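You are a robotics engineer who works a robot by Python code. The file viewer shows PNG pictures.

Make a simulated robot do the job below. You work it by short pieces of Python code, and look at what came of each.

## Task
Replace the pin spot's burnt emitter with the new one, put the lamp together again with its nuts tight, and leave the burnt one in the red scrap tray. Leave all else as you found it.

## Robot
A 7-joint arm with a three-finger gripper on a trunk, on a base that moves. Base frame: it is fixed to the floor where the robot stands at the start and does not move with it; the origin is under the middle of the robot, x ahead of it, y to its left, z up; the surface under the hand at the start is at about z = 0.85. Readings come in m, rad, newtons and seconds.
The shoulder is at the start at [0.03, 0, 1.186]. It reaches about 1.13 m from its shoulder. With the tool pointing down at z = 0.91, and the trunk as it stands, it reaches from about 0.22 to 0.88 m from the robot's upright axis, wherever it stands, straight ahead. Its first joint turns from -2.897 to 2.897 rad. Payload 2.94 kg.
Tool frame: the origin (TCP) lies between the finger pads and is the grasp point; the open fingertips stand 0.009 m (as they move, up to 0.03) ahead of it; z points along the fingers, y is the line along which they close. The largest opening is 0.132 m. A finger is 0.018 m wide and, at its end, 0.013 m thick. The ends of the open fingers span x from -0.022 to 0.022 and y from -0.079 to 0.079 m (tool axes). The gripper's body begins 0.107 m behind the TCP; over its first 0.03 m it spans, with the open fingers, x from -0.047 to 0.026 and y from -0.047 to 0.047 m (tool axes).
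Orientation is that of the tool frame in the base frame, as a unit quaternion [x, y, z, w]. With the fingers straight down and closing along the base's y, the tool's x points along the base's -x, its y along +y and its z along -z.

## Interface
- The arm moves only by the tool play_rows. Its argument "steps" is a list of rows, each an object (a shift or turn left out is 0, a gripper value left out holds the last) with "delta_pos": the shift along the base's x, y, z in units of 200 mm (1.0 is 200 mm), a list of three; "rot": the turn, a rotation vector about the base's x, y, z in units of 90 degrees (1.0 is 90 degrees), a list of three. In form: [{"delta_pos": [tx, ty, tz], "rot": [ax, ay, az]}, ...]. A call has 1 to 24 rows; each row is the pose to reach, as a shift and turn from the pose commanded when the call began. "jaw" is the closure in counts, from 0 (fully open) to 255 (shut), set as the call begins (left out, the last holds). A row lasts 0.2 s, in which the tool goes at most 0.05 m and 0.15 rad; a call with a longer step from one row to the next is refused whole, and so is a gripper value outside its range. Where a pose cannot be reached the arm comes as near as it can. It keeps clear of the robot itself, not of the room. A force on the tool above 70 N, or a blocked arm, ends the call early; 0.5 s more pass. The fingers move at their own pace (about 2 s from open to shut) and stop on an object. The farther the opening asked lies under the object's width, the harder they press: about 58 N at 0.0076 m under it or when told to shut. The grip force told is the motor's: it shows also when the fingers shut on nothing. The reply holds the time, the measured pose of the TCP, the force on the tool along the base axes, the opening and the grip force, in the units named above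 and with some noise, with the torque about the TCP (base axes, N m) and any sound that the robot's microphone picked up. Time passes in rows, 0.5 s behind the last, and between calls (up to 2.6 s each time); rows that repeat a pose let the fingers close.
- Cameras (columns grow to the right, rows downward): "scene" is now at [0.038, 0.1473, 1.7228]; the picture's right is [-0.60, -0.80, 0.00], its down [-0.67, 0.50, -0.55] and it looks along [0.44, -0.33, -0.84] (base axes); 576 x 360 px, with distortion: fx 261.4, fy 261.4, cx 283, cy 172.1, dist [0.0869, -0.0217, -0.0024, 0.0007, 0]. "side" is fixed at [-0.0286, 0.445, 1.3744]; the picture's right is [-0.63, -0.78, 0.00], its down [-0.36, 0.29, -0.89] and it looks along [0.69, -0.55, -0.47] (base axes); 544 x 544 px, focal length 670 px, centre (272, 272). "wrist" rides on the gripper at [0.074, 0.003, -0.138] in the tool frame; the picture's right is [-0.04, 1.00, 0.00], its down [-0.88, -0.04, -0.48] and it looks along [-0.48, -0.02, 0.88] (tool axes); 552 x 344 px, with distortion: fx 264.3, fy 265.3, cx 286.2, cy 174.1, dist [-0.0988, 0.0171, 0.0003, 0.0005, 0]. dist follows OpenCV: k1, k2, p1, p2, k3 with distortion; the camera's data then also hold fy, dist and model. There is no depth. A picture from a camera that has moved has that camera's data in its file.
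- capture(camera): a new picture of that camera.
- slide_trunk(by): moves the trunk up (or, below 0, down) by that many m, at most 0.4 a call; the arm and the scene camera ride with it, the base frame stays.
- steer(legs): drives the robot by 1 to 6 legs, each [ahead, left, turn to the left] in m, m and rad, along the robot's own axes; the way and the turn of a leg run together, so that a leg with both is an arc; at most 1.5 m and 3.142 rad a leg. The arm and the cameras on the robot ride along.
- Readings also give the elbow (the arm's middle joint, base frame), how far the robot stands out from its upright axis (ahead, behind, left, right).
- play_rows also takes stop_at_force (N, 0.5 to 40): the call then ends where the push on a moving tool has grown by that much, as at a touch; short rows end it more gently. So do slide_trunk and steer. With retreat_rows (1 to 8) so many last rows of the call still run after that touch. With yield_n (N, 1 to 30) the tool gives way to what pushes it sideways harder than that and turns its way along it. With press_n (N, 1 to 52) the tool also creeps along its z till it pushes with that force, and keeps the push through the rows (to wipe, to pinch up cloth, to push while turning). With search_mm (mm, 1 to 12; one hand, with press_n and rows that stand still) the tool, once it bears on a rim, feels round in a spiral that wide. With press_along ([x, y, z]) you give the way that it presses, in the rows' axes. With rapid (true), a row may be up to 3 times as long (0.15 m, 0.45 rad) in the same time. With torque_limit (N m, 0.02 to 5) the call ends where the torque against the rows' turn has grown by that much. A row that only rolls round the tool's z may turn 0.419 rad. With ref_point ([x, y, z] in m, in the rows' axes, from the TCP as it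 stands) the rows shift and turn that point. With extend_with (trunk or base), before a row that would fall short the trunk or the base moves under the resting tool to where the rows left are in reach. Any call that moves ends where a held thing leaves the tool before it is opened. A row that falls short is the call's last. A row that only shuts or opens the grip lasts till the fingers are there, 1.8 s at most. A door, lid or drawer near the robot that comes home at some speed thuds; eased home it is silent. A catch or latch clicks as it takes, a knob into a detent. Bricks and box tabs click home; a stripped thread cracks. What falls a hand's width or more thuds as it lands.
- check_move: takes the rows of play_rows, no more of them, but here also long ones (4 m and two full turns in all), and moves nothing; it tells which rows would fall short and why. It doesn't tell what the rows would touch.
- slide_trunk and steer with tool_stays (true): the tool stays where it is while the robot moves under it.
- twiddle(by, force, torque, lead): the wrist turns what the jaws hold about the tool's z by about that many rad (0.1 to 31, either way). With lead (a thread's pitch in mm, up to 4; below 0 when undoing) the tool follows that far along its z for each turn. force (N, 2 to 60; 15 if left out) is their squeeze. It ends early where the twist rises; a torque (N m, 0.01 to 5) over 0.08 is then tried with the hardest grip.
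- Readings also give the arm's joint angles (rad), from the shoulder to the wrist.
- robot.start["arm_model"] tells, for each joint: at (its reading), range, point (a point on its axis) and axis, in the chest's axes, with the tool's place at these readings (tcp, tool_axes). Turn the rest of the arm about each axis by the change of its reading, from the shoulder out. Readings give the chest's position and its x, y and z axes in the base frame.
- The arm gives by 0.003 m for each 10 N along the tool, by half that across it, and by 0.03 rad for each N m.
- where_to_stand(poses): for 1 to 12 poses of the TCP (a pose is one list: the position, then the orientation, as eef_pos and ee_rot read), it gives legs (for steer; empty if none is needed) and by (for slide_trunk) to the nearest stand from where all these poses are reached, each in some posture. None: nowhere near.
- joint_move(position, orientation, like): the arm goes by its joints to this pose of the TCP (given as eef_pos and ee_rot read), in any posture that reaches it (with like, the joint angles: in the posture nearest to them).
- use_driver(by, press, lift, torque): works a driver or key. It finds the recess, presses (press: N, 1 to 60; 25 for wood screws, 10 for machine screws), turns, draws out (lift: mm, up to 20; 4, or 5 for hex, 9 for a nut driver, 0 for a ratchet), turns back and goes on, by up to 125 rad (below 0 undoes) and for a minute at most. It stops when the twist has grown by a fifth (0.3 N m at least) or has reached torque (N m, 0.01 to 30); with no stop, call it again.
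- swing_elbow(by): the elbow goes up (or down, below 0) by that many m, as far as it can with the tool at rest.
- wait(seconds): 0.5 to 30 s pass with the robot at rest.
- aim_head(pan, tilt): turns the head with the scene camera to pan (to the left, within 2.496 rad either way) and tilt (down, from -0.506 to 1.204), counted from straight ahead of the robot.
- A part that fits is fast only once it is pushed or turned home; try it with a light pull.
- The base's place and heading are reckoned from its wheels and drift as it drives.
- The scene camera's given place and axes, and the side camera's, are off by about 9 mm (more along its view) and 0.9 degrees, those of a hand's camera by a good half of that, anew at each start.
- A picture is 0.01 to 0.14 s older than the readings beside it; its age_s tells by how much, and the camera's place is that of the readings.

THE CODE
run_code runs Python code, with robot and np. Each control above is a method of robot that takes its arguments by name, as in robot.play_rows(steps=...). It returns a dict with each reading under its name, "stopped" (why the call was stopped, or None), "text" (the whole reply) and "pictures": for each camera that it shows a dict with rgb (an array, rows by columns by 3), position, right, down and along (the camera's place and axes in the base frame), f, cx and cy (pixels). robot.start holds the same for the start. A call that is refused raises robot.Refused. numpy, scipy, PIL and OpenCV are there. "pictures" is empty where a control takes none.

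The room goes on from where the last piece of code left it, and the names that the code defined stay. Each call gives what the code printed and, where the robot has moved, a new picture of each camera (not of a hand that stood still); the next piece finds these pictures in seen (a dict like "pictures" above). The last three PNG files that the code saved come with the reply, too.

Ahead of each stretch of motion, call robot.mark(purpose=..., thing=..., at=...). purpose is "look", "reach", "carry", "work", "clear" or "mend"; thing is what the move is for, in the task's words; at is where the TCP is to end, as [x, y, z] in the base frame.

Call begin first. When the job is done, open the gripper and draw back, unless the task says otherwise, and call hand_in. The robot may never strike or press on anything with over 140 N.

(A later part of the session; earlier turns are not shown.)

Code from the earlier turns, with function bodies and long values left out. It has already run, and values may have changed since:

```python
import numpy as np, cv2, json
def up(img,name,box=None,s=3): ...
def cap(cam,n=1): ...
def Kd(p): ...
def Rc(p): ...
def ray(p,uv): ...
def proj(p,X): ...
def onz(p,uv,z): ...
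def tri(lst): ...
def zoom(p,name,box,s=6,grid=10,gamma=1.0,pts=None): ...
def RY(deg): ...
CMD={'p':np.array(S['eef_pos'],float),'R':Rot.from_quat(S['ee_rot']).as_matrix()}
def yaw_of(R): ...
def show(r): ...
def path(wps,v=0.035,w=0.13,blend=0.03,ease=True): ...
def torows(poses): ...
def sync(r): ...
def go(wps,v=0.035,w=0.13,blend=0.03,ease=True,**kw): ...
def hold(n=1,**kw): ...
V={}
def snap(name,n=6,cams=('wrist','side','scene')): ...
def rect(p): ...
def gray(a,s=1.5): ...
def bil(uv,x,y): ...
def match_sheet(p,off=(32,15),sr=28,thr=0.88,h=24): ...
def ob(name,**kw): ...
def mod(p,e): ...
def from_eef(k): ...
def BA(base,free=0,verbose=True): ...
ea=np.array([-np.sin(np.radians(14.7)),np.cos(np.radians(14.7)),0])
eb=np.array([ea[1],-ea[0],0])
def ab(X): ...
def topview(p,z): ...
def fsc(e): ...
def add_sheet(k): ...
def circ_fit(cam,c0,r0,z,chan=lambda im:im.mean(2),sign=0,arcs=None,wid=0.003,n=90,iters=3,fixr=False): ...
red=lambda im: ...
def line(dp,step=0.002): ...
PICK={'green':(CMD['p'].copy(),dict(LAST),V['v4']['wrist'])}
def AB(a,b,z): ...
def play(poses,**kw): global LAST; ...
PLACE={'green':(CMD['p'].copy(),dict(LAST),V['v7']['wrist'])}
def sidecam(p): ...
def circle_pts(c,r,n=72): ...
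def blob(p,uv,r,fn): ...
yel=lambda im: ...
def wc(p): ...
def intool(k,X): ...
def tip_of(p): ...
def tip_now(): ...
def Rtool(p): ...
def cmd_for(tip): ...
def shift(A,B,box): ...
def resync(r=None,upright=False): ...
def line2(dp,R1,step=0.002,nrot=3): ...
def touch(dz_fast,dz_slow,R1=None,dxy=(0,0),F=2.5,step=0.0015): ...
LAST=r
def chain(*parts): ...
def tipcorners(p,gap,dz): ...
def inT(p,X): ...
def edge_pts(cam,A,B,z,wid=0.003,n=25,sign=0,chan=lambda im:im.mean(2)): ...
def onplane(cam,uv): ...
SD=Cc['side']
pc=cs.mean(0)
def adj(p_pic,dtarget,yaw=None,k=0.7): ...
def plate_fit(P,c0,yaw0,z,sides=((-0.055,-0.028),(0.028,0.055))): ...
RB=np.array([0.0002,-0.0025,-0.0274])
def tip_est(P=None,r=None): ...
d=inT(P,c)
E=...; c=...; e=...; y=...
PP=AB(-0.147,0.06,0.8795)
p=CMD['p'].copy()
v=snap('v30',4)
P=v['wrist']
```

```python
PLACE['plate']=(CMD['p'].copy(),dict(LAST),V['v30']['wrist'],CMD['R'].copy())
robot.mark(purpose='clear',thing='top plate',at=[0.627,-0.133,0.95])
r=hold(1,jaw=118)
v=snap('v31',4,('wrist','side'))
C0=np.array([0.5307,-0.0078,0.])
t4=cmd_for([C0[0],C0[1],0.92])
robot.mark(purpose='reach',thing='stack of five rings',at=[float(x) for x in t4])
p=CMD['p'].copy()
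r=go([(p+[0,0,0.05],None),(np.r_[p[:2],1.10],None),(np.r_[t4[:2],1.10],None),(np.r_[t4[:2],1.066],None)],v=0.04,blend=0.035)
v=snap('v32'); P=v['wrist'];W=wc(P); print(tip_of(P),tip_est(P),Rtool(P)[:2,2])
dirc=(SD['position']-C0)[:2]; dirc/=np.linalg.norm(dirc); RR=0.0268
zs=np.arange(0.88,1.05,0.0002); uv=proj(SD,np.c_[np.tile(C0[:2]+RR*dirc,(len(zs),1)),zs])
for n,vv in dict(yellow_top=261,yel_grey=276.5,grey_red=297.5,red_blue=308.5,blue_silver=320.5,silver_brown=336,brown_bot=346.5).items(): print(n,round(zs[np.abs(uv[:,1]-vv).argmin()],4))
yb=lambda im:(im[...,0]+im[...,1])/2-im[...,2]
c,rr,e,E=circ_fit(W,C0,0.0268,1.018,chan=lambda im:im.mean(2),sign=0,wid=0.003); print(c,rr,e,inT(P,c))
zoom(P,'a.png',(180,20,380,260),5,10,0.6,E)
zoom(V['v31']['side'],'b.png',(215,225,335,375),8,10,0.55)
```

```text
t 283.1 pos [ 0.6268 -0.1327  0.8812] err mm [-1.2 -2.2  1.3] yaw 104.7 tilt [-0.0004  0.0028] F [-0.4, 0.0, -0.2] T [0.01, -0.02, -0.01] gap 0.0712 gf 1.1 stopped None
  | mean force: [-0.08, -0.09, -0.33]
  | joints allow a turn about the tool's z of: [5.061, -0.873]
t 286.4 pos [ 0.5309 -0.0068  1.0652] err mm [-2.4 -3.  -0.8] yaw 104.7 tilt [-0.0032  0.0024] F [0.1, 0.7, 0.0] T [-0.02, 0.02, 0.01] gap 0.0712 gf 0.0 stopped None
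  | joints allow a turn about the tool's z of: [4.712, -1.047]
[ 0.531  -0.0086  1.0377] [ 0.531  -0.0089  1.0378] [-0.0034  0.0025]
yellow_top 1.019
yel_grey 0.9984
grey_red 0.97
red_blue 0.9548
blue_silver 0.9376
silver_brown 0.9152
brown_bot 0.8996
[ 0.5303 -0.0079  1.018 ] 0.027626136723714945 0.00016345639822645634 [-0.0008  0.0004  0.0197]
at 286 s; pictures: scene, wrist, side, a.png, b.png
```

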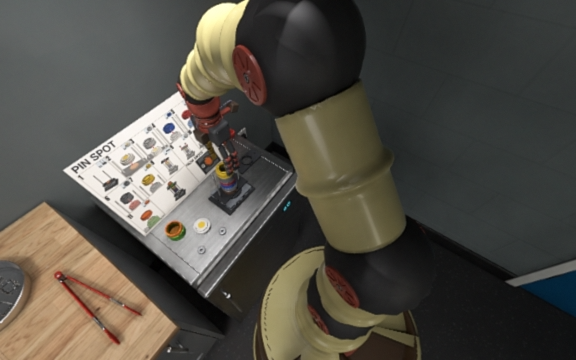

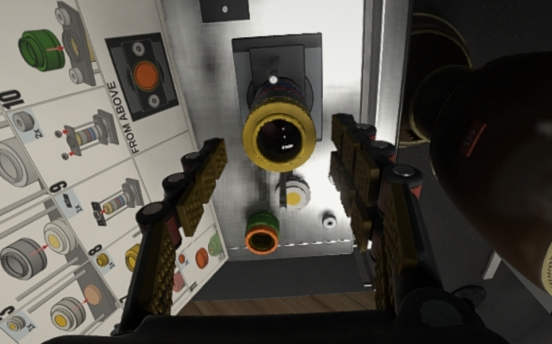

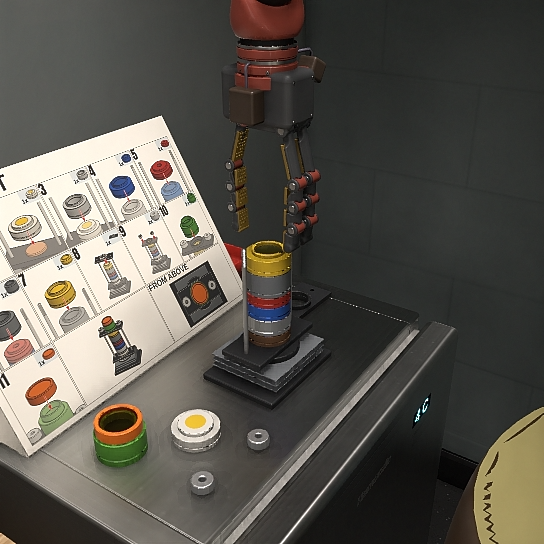

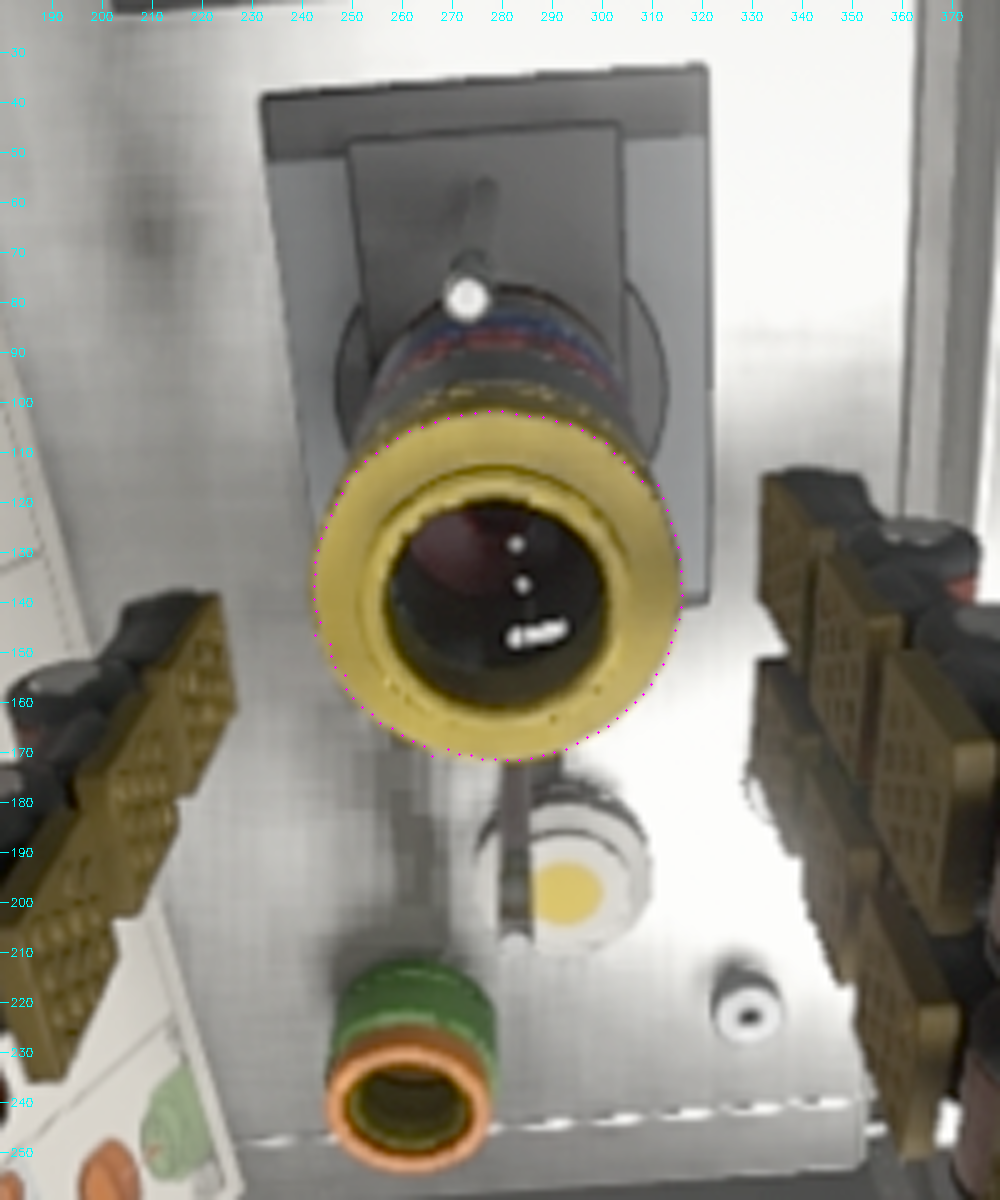

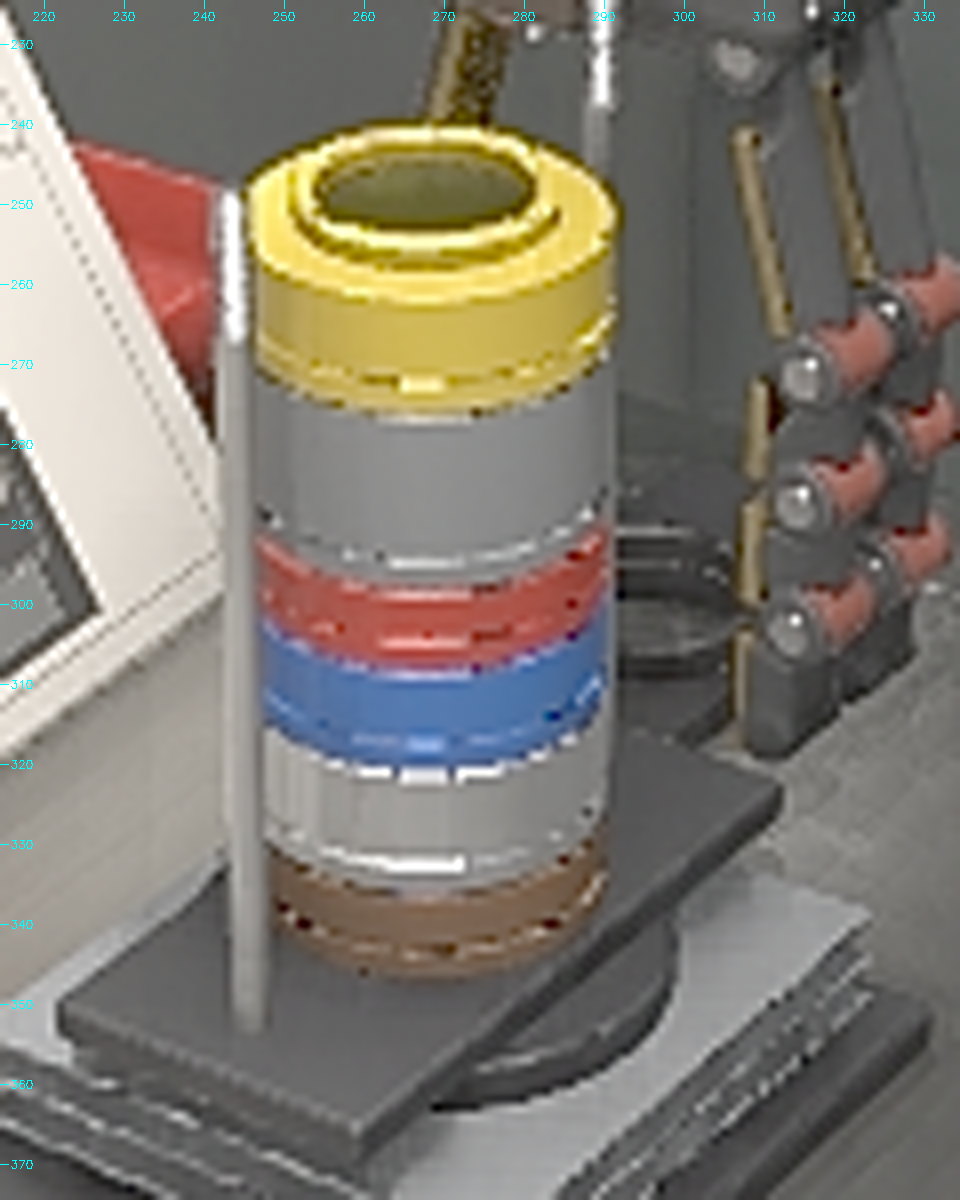

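```python
te=tip_est(P); d=c-tip_of(P)
R1=adj(P,None,105.0,0.5)
r=go([(CMD['p']+[d[0],d[1],-0.02],R1),(CMD['p']+[d[0],d[1],0.9227-te[2]],None)],v=0.022,blend=0.01)
v=snap('v33'); P=v['wrist'];W=wc(P); print(tip_of(P),tip_est(P),Rtool(P)[:2,2])
c,rr,e,E=circ_fit(W,C0,0.0276,1.018,chan=yb,sign=-1,wid=0.003,arcs=[(100,260)]); print(c,rr,e,inT(P,c))
zoom(P,'a.png',(120,40,440,344),3.5,20,0.6,E)
zoom(v['side'],'b.png',(205,170,345,375),6,10,0.55)
```

```text
t 288.3 pos [ 0.5328 -0.0059  0.9506] err mm [ 0.2 -2.8 -0.3] yaw 104.7 tilt [-0.0032  0.0024] F [0.2, -0.2, 0.2] T [-0.01, -0.01, 0.02] gap 0.0712 gf 0.6 stopped None
  | joints allow a turn about the tool's z of: [4.712, -1.047]
[ 0.5329 -0.0071  0.9247] [ 0.5329 -0.0078  0.924 ] [-0.0028  0.0034]
[ 0.5318 -0.0063  1.018 ] 0.02810292500271638 0.00010785690291524076 [-0.0015  0.001  -0.0933]
at 288 s; pictures: scene, wrist, side, a.png, b.png
```

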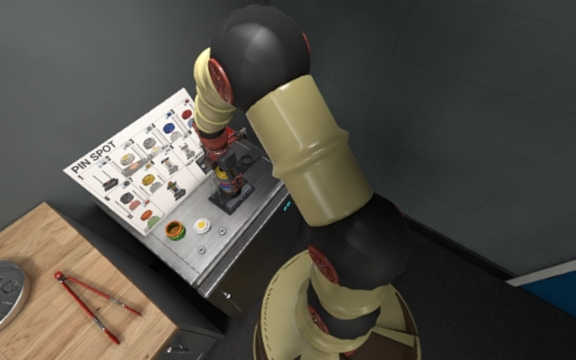

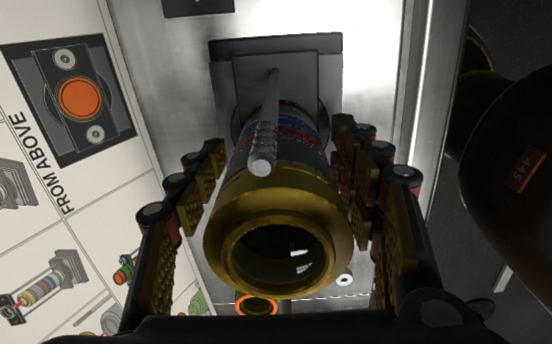

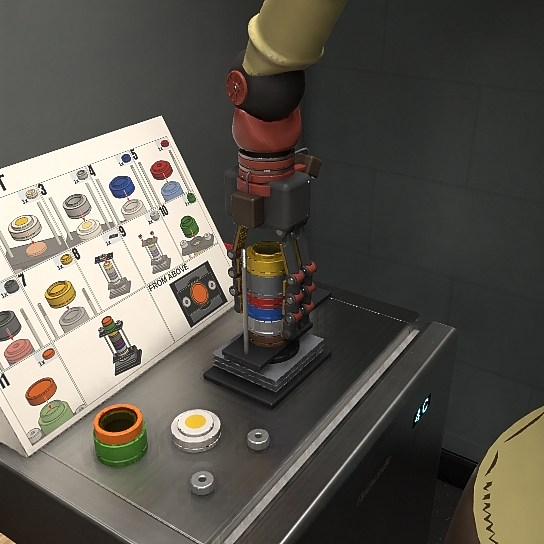

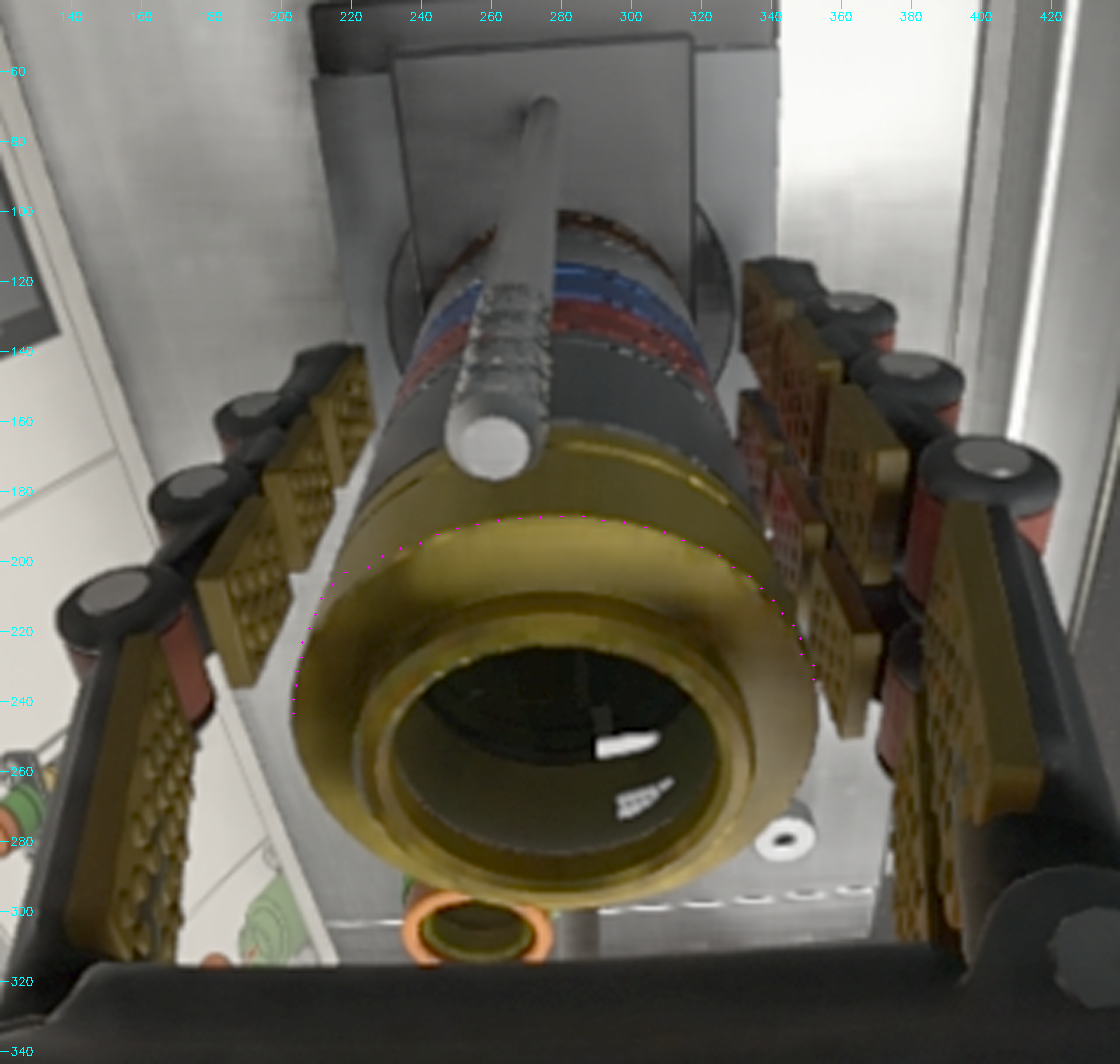

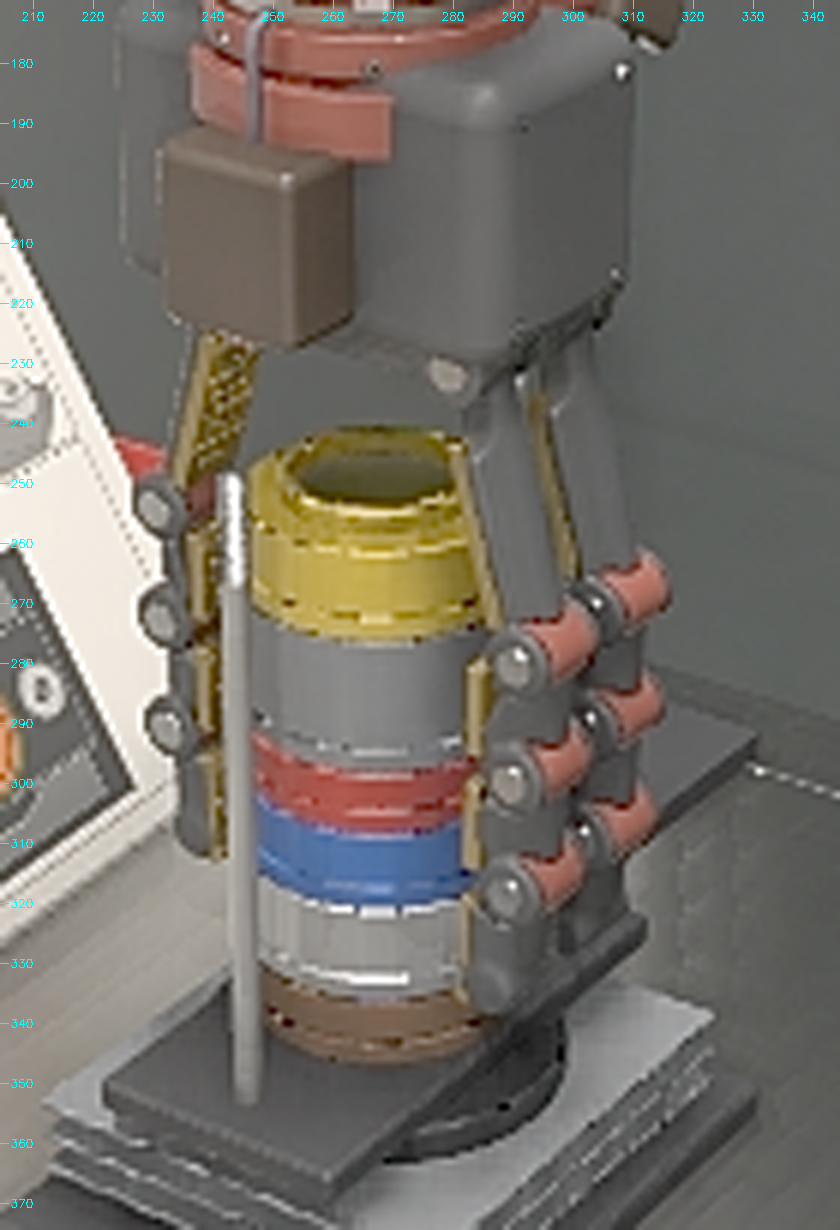

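```python
def lowc(P,uvs):
    W=wc(P); q=np.array([onz(W,uv,0.8975) for uv in uvs]); d=q[0]-q[1]; d/=np.linalg.norm(d); a=np.array([-d[1],d[0],0]); return q.mean(0)+0.0597*ea*1.0,np.linalg.norm(q[0]-q[1])
cl,w_=lowc(P,[(231,56),(317.5,49)]); print(cl,w_,inT(P,cl))
r=play(line(-0.0013*eb+0.0005*ea+[0,0,-0.0008],0.003),jaw=134)
v=snap('v34',4,('wrist',)); P=v['wrist'];W=wc(P); print(tip_of(P),tip_est(P))
c,rr,e,E=circ_fit(W,C0,0.0276,1.018,chan=yb,sign=-1,wid=0.003,arcs=[(100,260)]); d=inT(P,c); print(c,rr,e,d)
if abs(d[1])<0.001:
    r=hold(3,jaw=158)
    v=snap('v35'); P=v['wrist']; print(tip_of(P),tip_est(P))
zoom(P,'a.png',(120,40,440,344),3.5,20,0.6)
zoom(cap('side',4),'b.png',(205,170,345,375),6,10,0.55)
```

```text
[ 0.5329 -0.0064  0.8975] 0.058871540998088924 [-0.0006 -0.0003  0.0272]
t 289.1 pos [ 0.531  -0.0042  0.9491] err mm [-0.3 -1.3 -1. ] yaw 104.7 tilt [ 0.0032 -0.0024] F [-0.3, 0.0, -0.2] T [-0.01, 0.01, 0.02] gap 0.0625 gf 0.5 stopped None
  | joints allow a turn about the tool's z of: [4.712, -1.047]
[ 0.5302 -0.0075  0.9235] [ 0.5307 -0.0071  0.9226]
[ 0.5304 -0.0085  1.018 ] 0.027693226985240727 0.00010770634741617303 [ 0.0013 -0.0002 -0.0944]
t 290.7 pos [ 0.5306 -0.0046  0.9486] err mm [-0.7 -1.7 -1.5] yaw 104.7 tilt [ 0.0019 -0.004 ] F [0.1, -0.6, 0.6] T [0.02, -0.04, -0.01] gap 0.055 gf 31.9 stopped None
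  | mean force: [-0.22, -0.38, -0.06]
  | joints allow a turn about the tool's z of: [4.712, -1.047]
[ 0.5298 -0.0079  0.923 ] [ 0.5303 -0.0075  0.9221]
at 291 s; pictures: scene, wrist, side, a.png, b.png
```

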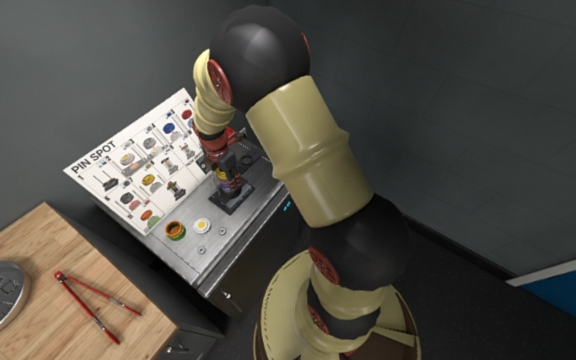

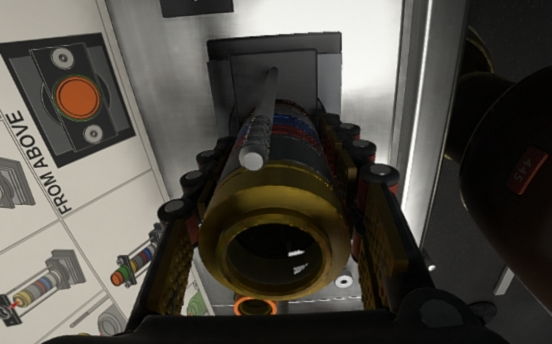

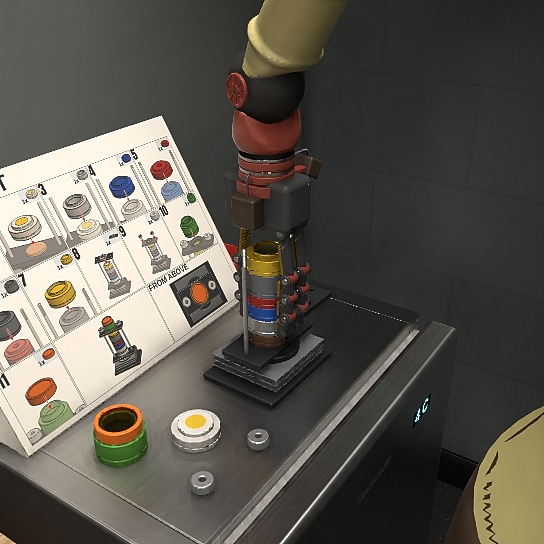

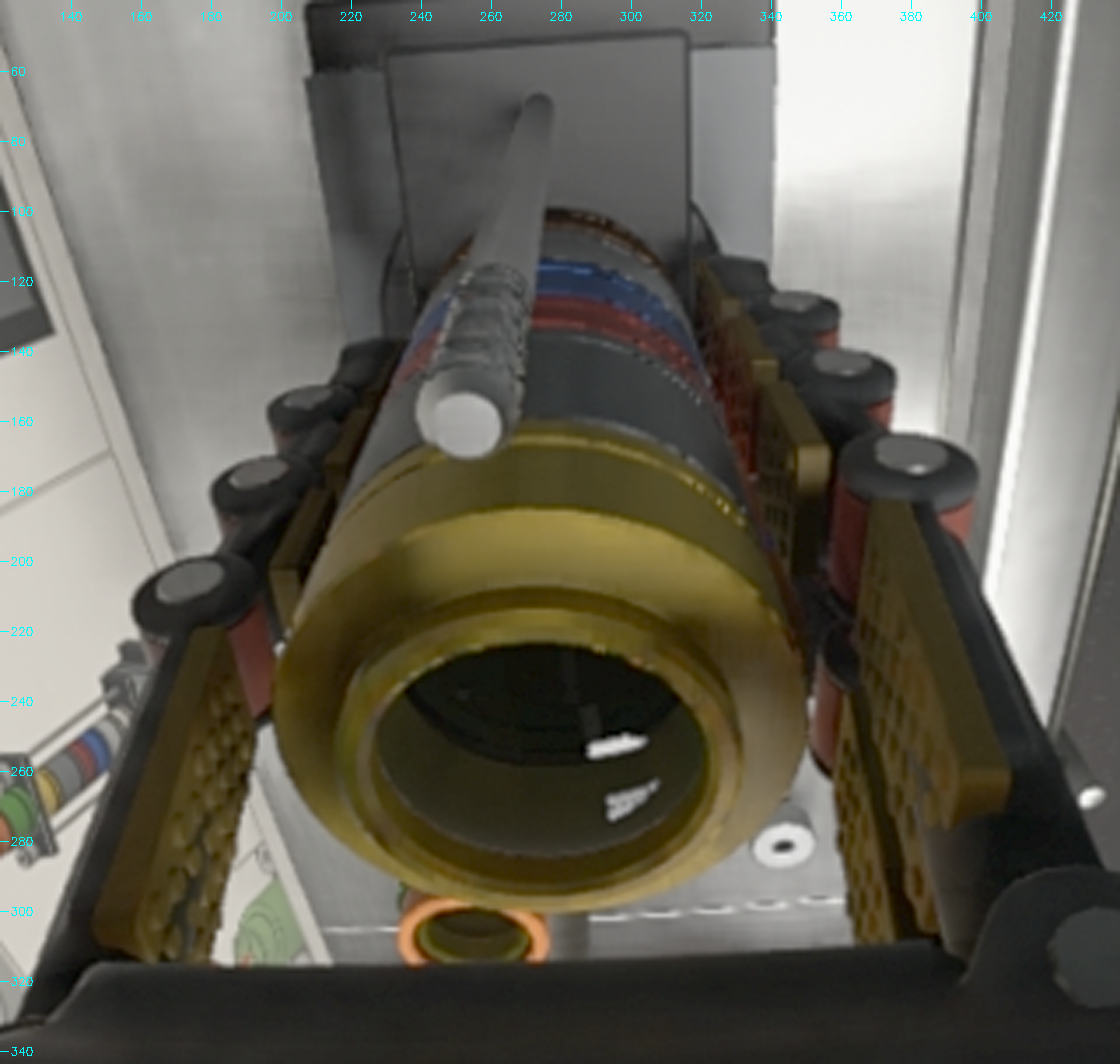

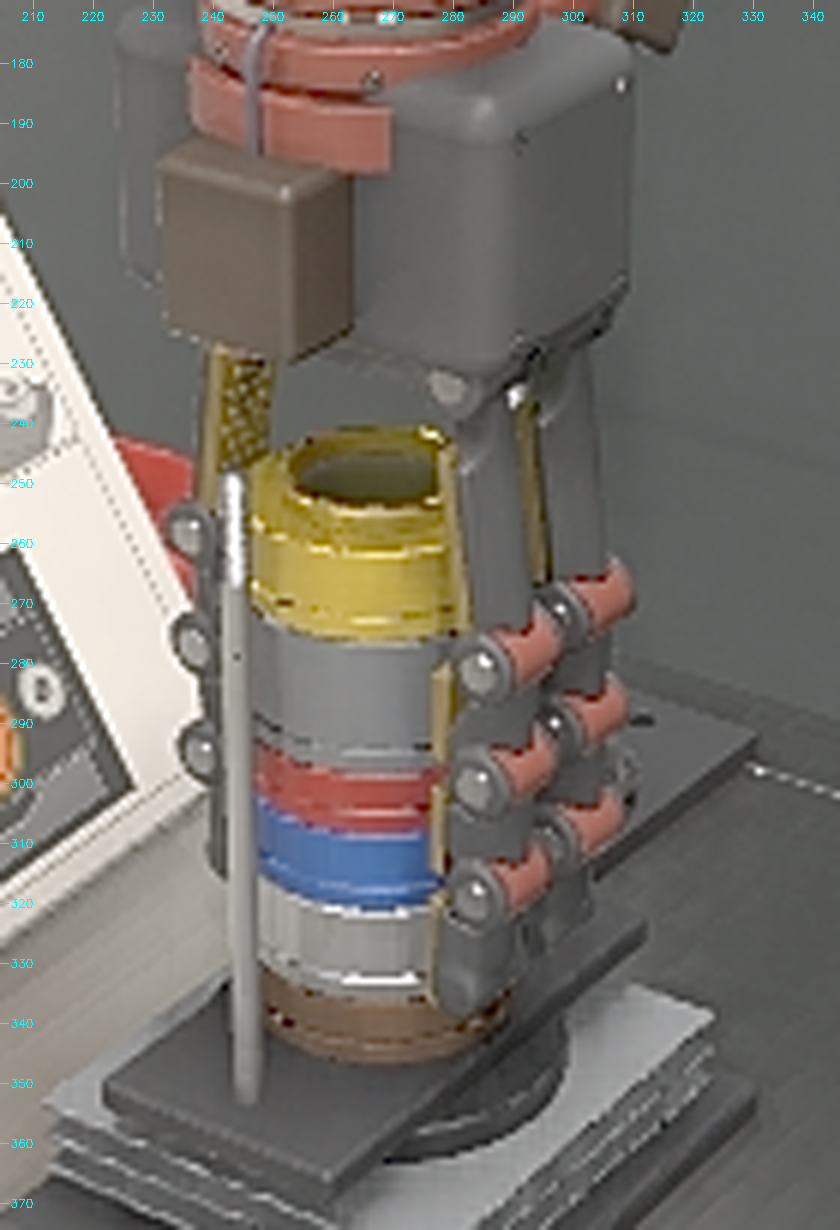

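```python
PICK['stack']=(CMD['p'].copy(),dict(LAST),V['v35']['wrist'],CMD['R'].copy())
PS=AB(-0.15,-0.052,0.885)
robot.mark(purpose='carry',thing='stack of five rings',at=[float(x) for x in PS])
r=play(line([0,0,0.014],0.0035),stop_at_force=12)
v=snap('v36'); P=v['wrist']; print(tip_of(P),tip_est(P))
zoom(P,'a.png',(120,40,440,344),3,20,0.6)
zoom(v['side'],'b.png',(205,170,345,375),6,10,0.55)
```

```text
t 292.1 pos [ 0.5309 -0.0065  0.9632] err mm [-0.4 -3.6 -0.9] yaw 105.0 tilt [-0.0009 -0.0044] F [-0.4, 0.2, -4.5] T [0.0, -0.01, -0.02] gap 0.055 gf 32.4 stopped None
  | joints allow a turn about the tool's z of: [4.712, -1.047]
[ 0.5301 -0.0061  0.9361] [ 0.5306 -0.0076  0.936 ]
at 292 s; pictures: scene, wrist, side, a.png, b.png
```

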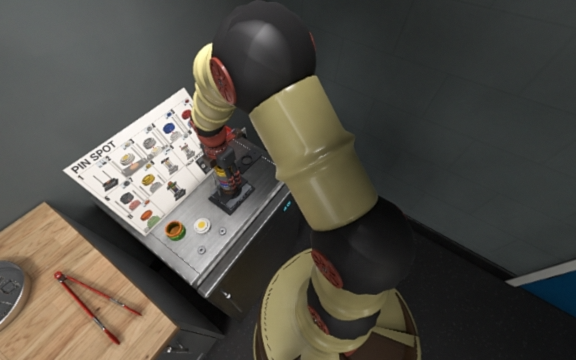

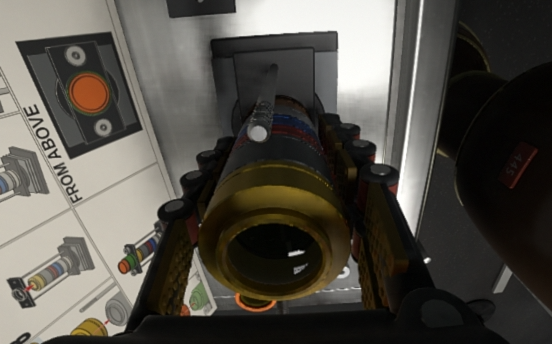

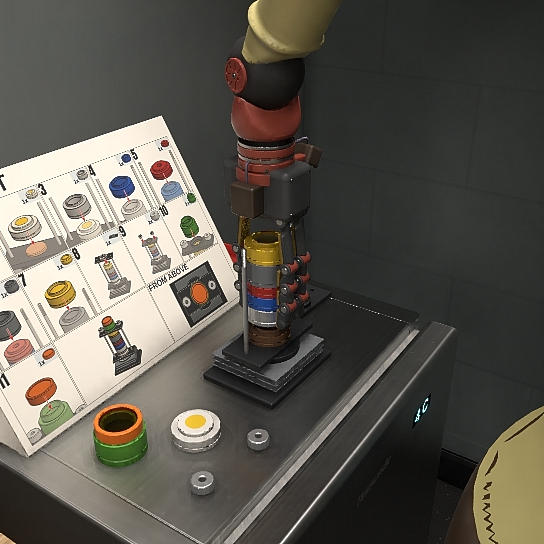

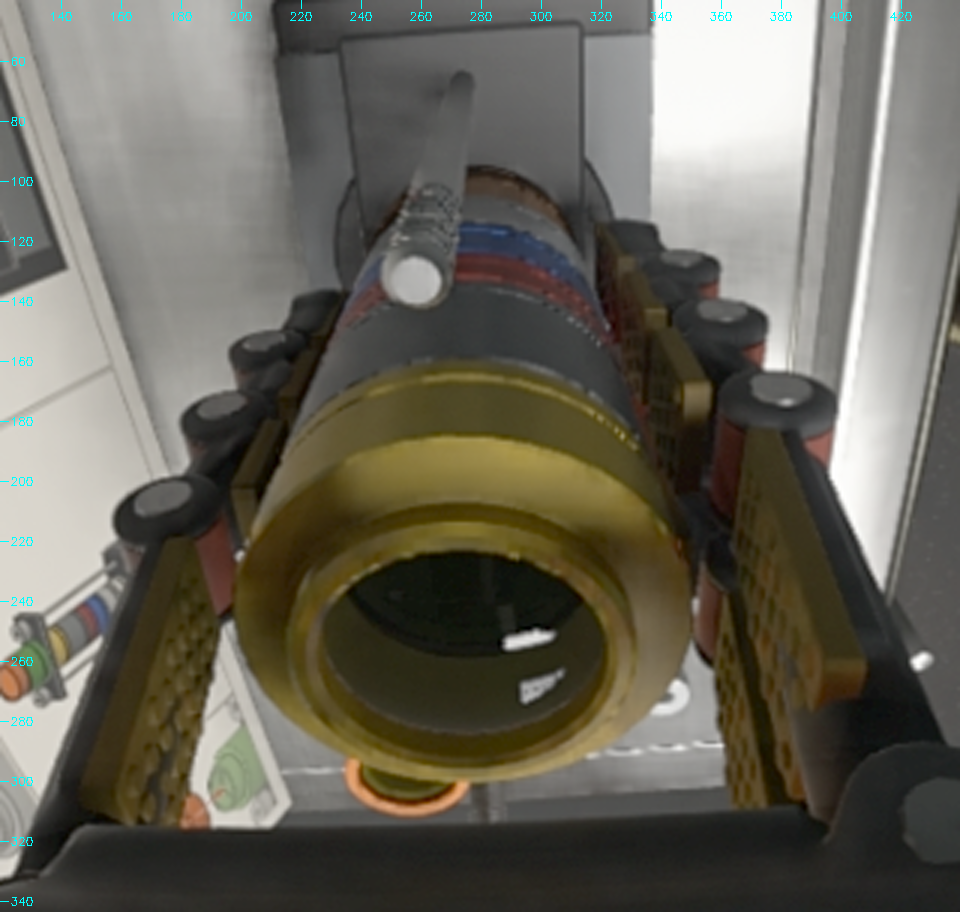

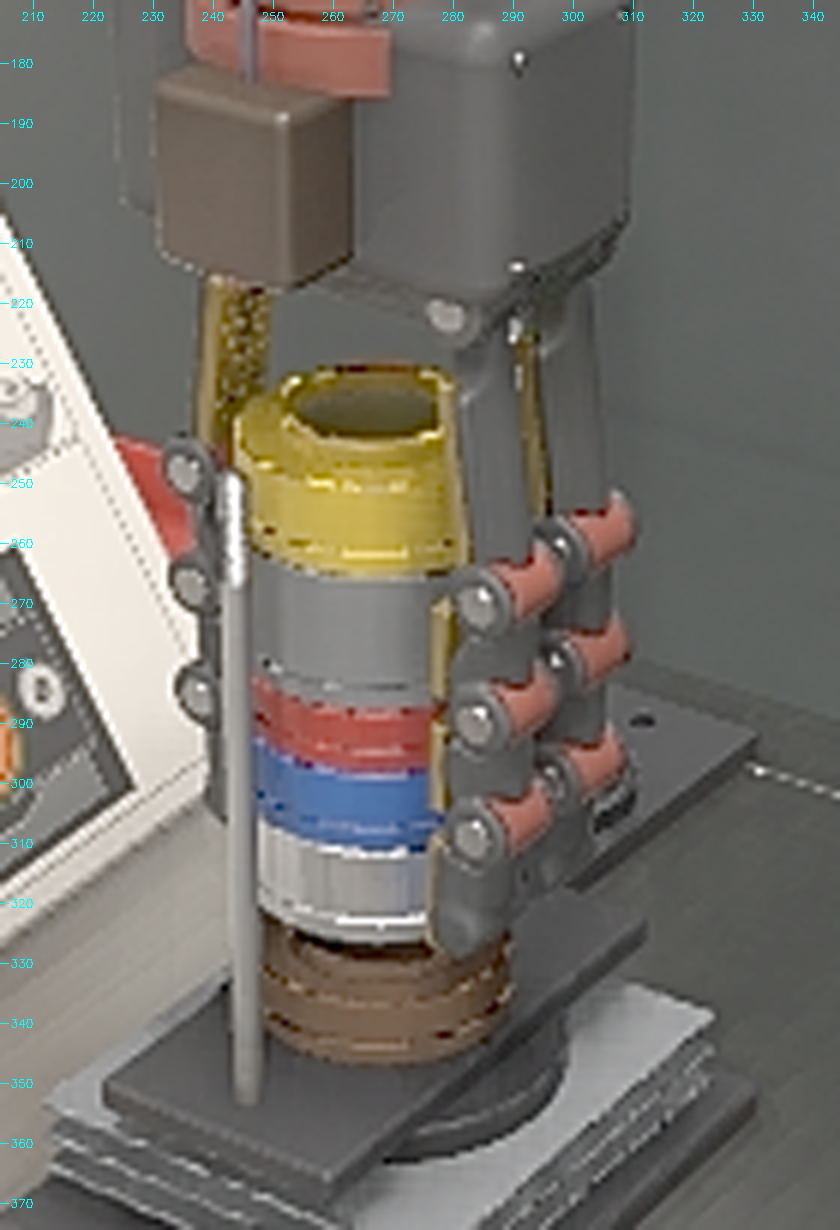

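```python
z0=CMD['p'][2]+0.004
p=CMD['p'].copy(); p[2]=z0
PS=AB(-0.15,-0.055,0.8845)
r=go([(p-0.085*eb,None),(p-0.085*eb-0.125*ea,None),(np.r_[PS[:2],0.94],None),(PS+[0,0,0.010],None)],v=0.022,blend=0.035)
v=snap('v37',3); print(tip_est(v['wrist']))
assert LAST['stopped'] is None and LAST['ft_force'][2]<-3
r=touch(0.005,0.014,F=3.5)
v=snap('v38',4); P=v['wrist']; print(tip_est(P))
zoom(v['side'],'b.png',(205,200,400,400),5,10,0.55)
```

```text
t 296.3 pos [ 0.516  -0.164   0.8954] err mm [-1.5 -1.4  0.9] yaw 105.0 tilt [ 0.0016 -0.0012] F [-0.4, -0.1, -4.4] T [-0.01, 0.02, 0.0] gap 0.055 gf 32.0 stopped None
  | joints allow a turn about the tool's z of: [5.061, -0.698]
[ 0.5156 -0.1664  0.8677]
t 298.6 pos [ 0.5147 -0.1639  0.8843] err mm [-2.8 -1.3  1. ] yaw 105.0 tilt [ 0.0016 -0.0012] F [0.1, -0.2, -2.7] T [0.0, -0.03, -0.02] gap 0.055 gf 32.0 stopped stopped in row 9: the force on the tool changed by as much as was asked; the commanded pose now lies on the row's line, as far along as the tool got
  | joints allow a turn about the tool's z of: [5.061, -0.698]
  | stopped in row 9: the force on the tool changed by as much as was asked; the commanded pose now lies on the row's line, as far along as the tool got
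[ 0.515  -0.1661  0.8564]
at 299 s; pictures: scene, wrist, side, b.png
```

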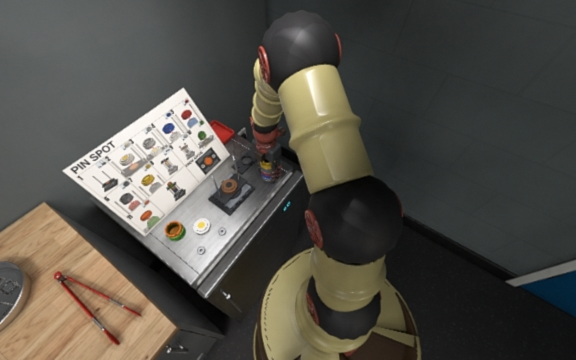

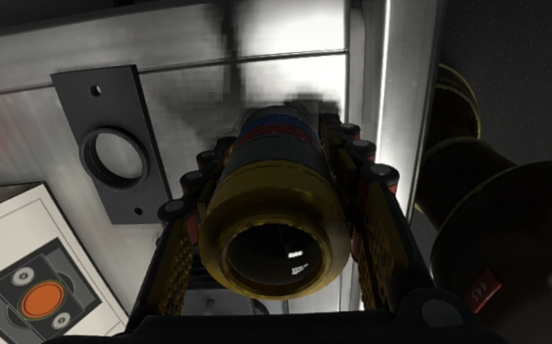

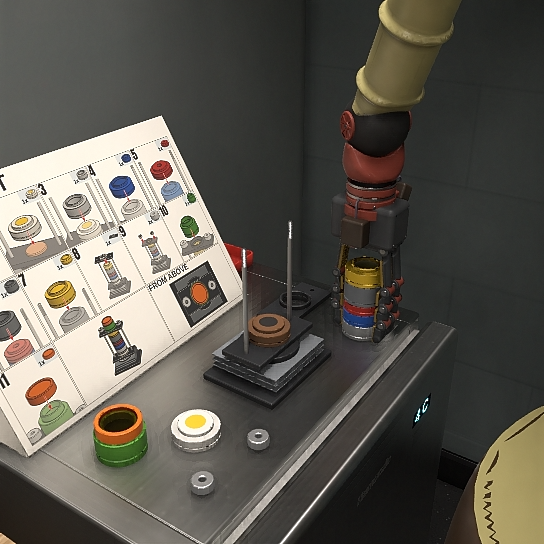

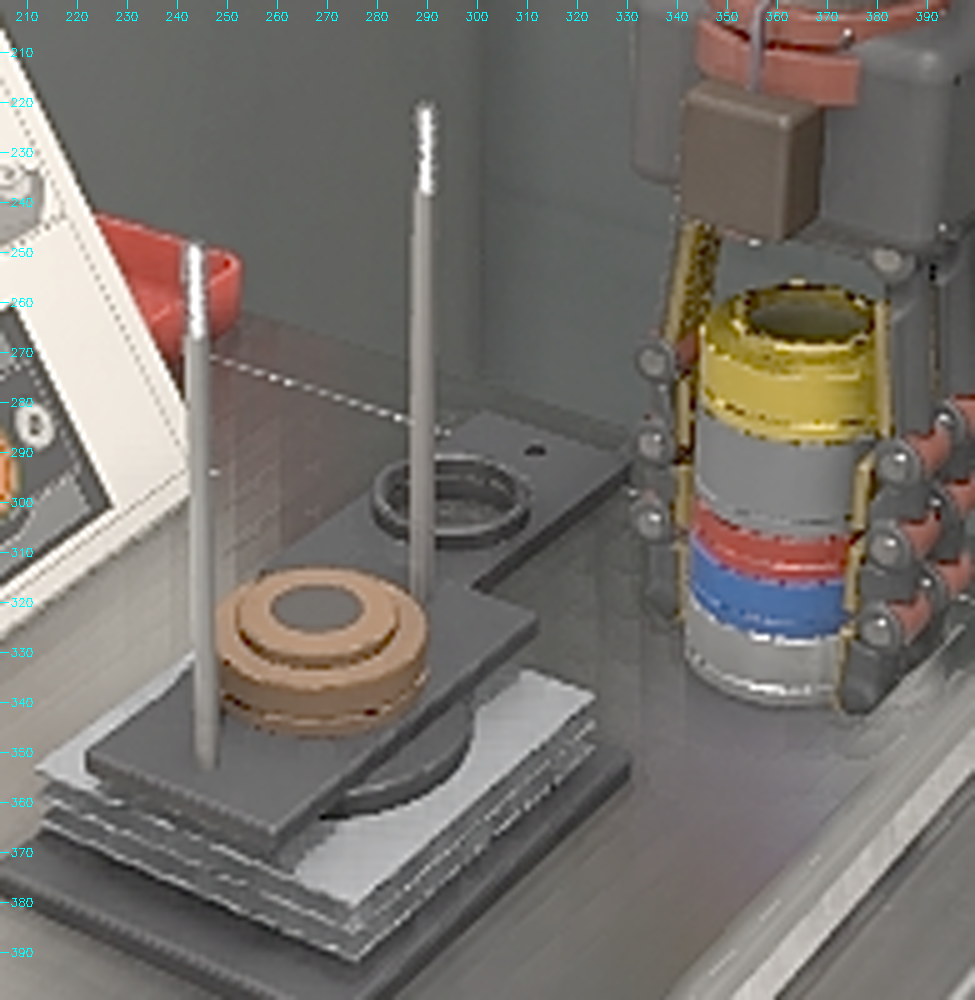

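```python
PLACE['stack']=(CMD['p'].copy(),dict(LAST),V['v38']['wrist'],CMD['R'].copy())
P35=V['v35']['wrist']; Rt=Rtool(P35); tp=tip_of(P35)
for uv in [(252,230),(231,224),(263,225)]:
    o,d=ray(SD,uv)
    for xx in (-0.047,-0.026):
        t=(xx-(o-tp)@Rt[:,0])/(d@Rt[:,0]); X=o+t*d; print(uv,xx,X,Rt.T@(X-tp))
# rod tips
W33=wc(V['v33']['wrist']);W32=wc(V['v32']['wrist']);W35=wc(P35)
print('rod2',tri([(W32,(272.6,79.2)),(W33,(260.6,167.3)),(SD,(289.8,220.8))]))
print('rod1',tri([(W32,(282.3,207.5)),(SD,(243.3,249))]))
# tray
P30=V['v30']['wrist'];W30=wc(P30)
zoom(P30,'a.png',(0,30,200,230),5,10,0.5)
zoom(V['v38']['scene'],'b.png',(180,85,260,165),11,5,0.8)
zoom(V['v18']['wrist'],'c.png',(250,190,370,310),7,10,0.6)
```

```text
(252, 230) -0.047 [0.5049 0.0348 1.0674] [-0.047   0.013  -0.1446]
(252, 230) -0.026 [0.5262 0.0186 1.0554] [-0.026  -0.0035 -0.1325]
(231, 224) -0.047 [0.5338 0.0424 1.067 ] [-0.047  -0.0168 -0.1442]
(231, 224) -0.026 [0.5563 0.0265 1.0549] [-0.026  -0.0345 -0.132 ]
(263, 225) -0.047 [0.4901 0.0309 1.0773] [-0.047   0.0283 -0.1546]
(263, 225) -0.026 [0.5108 0.0146 1.0657] [-0.026   0.0124 -0.1429]
rod2 (array([ 0.544 , -0.0527,  1.0416]), [np.float64(0.0004006009100331473), np.float64(0.0010526545418268539), np.float64(0.0006671385602747594)])
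rod1 (array([0.5183, 0.0374, 1.04  ]), [np.float64(4.2988683668741854e-05), np.float64(4.2988683668601795e-05)])
at 299 s; pictures: a.png, b.png, c.png
```

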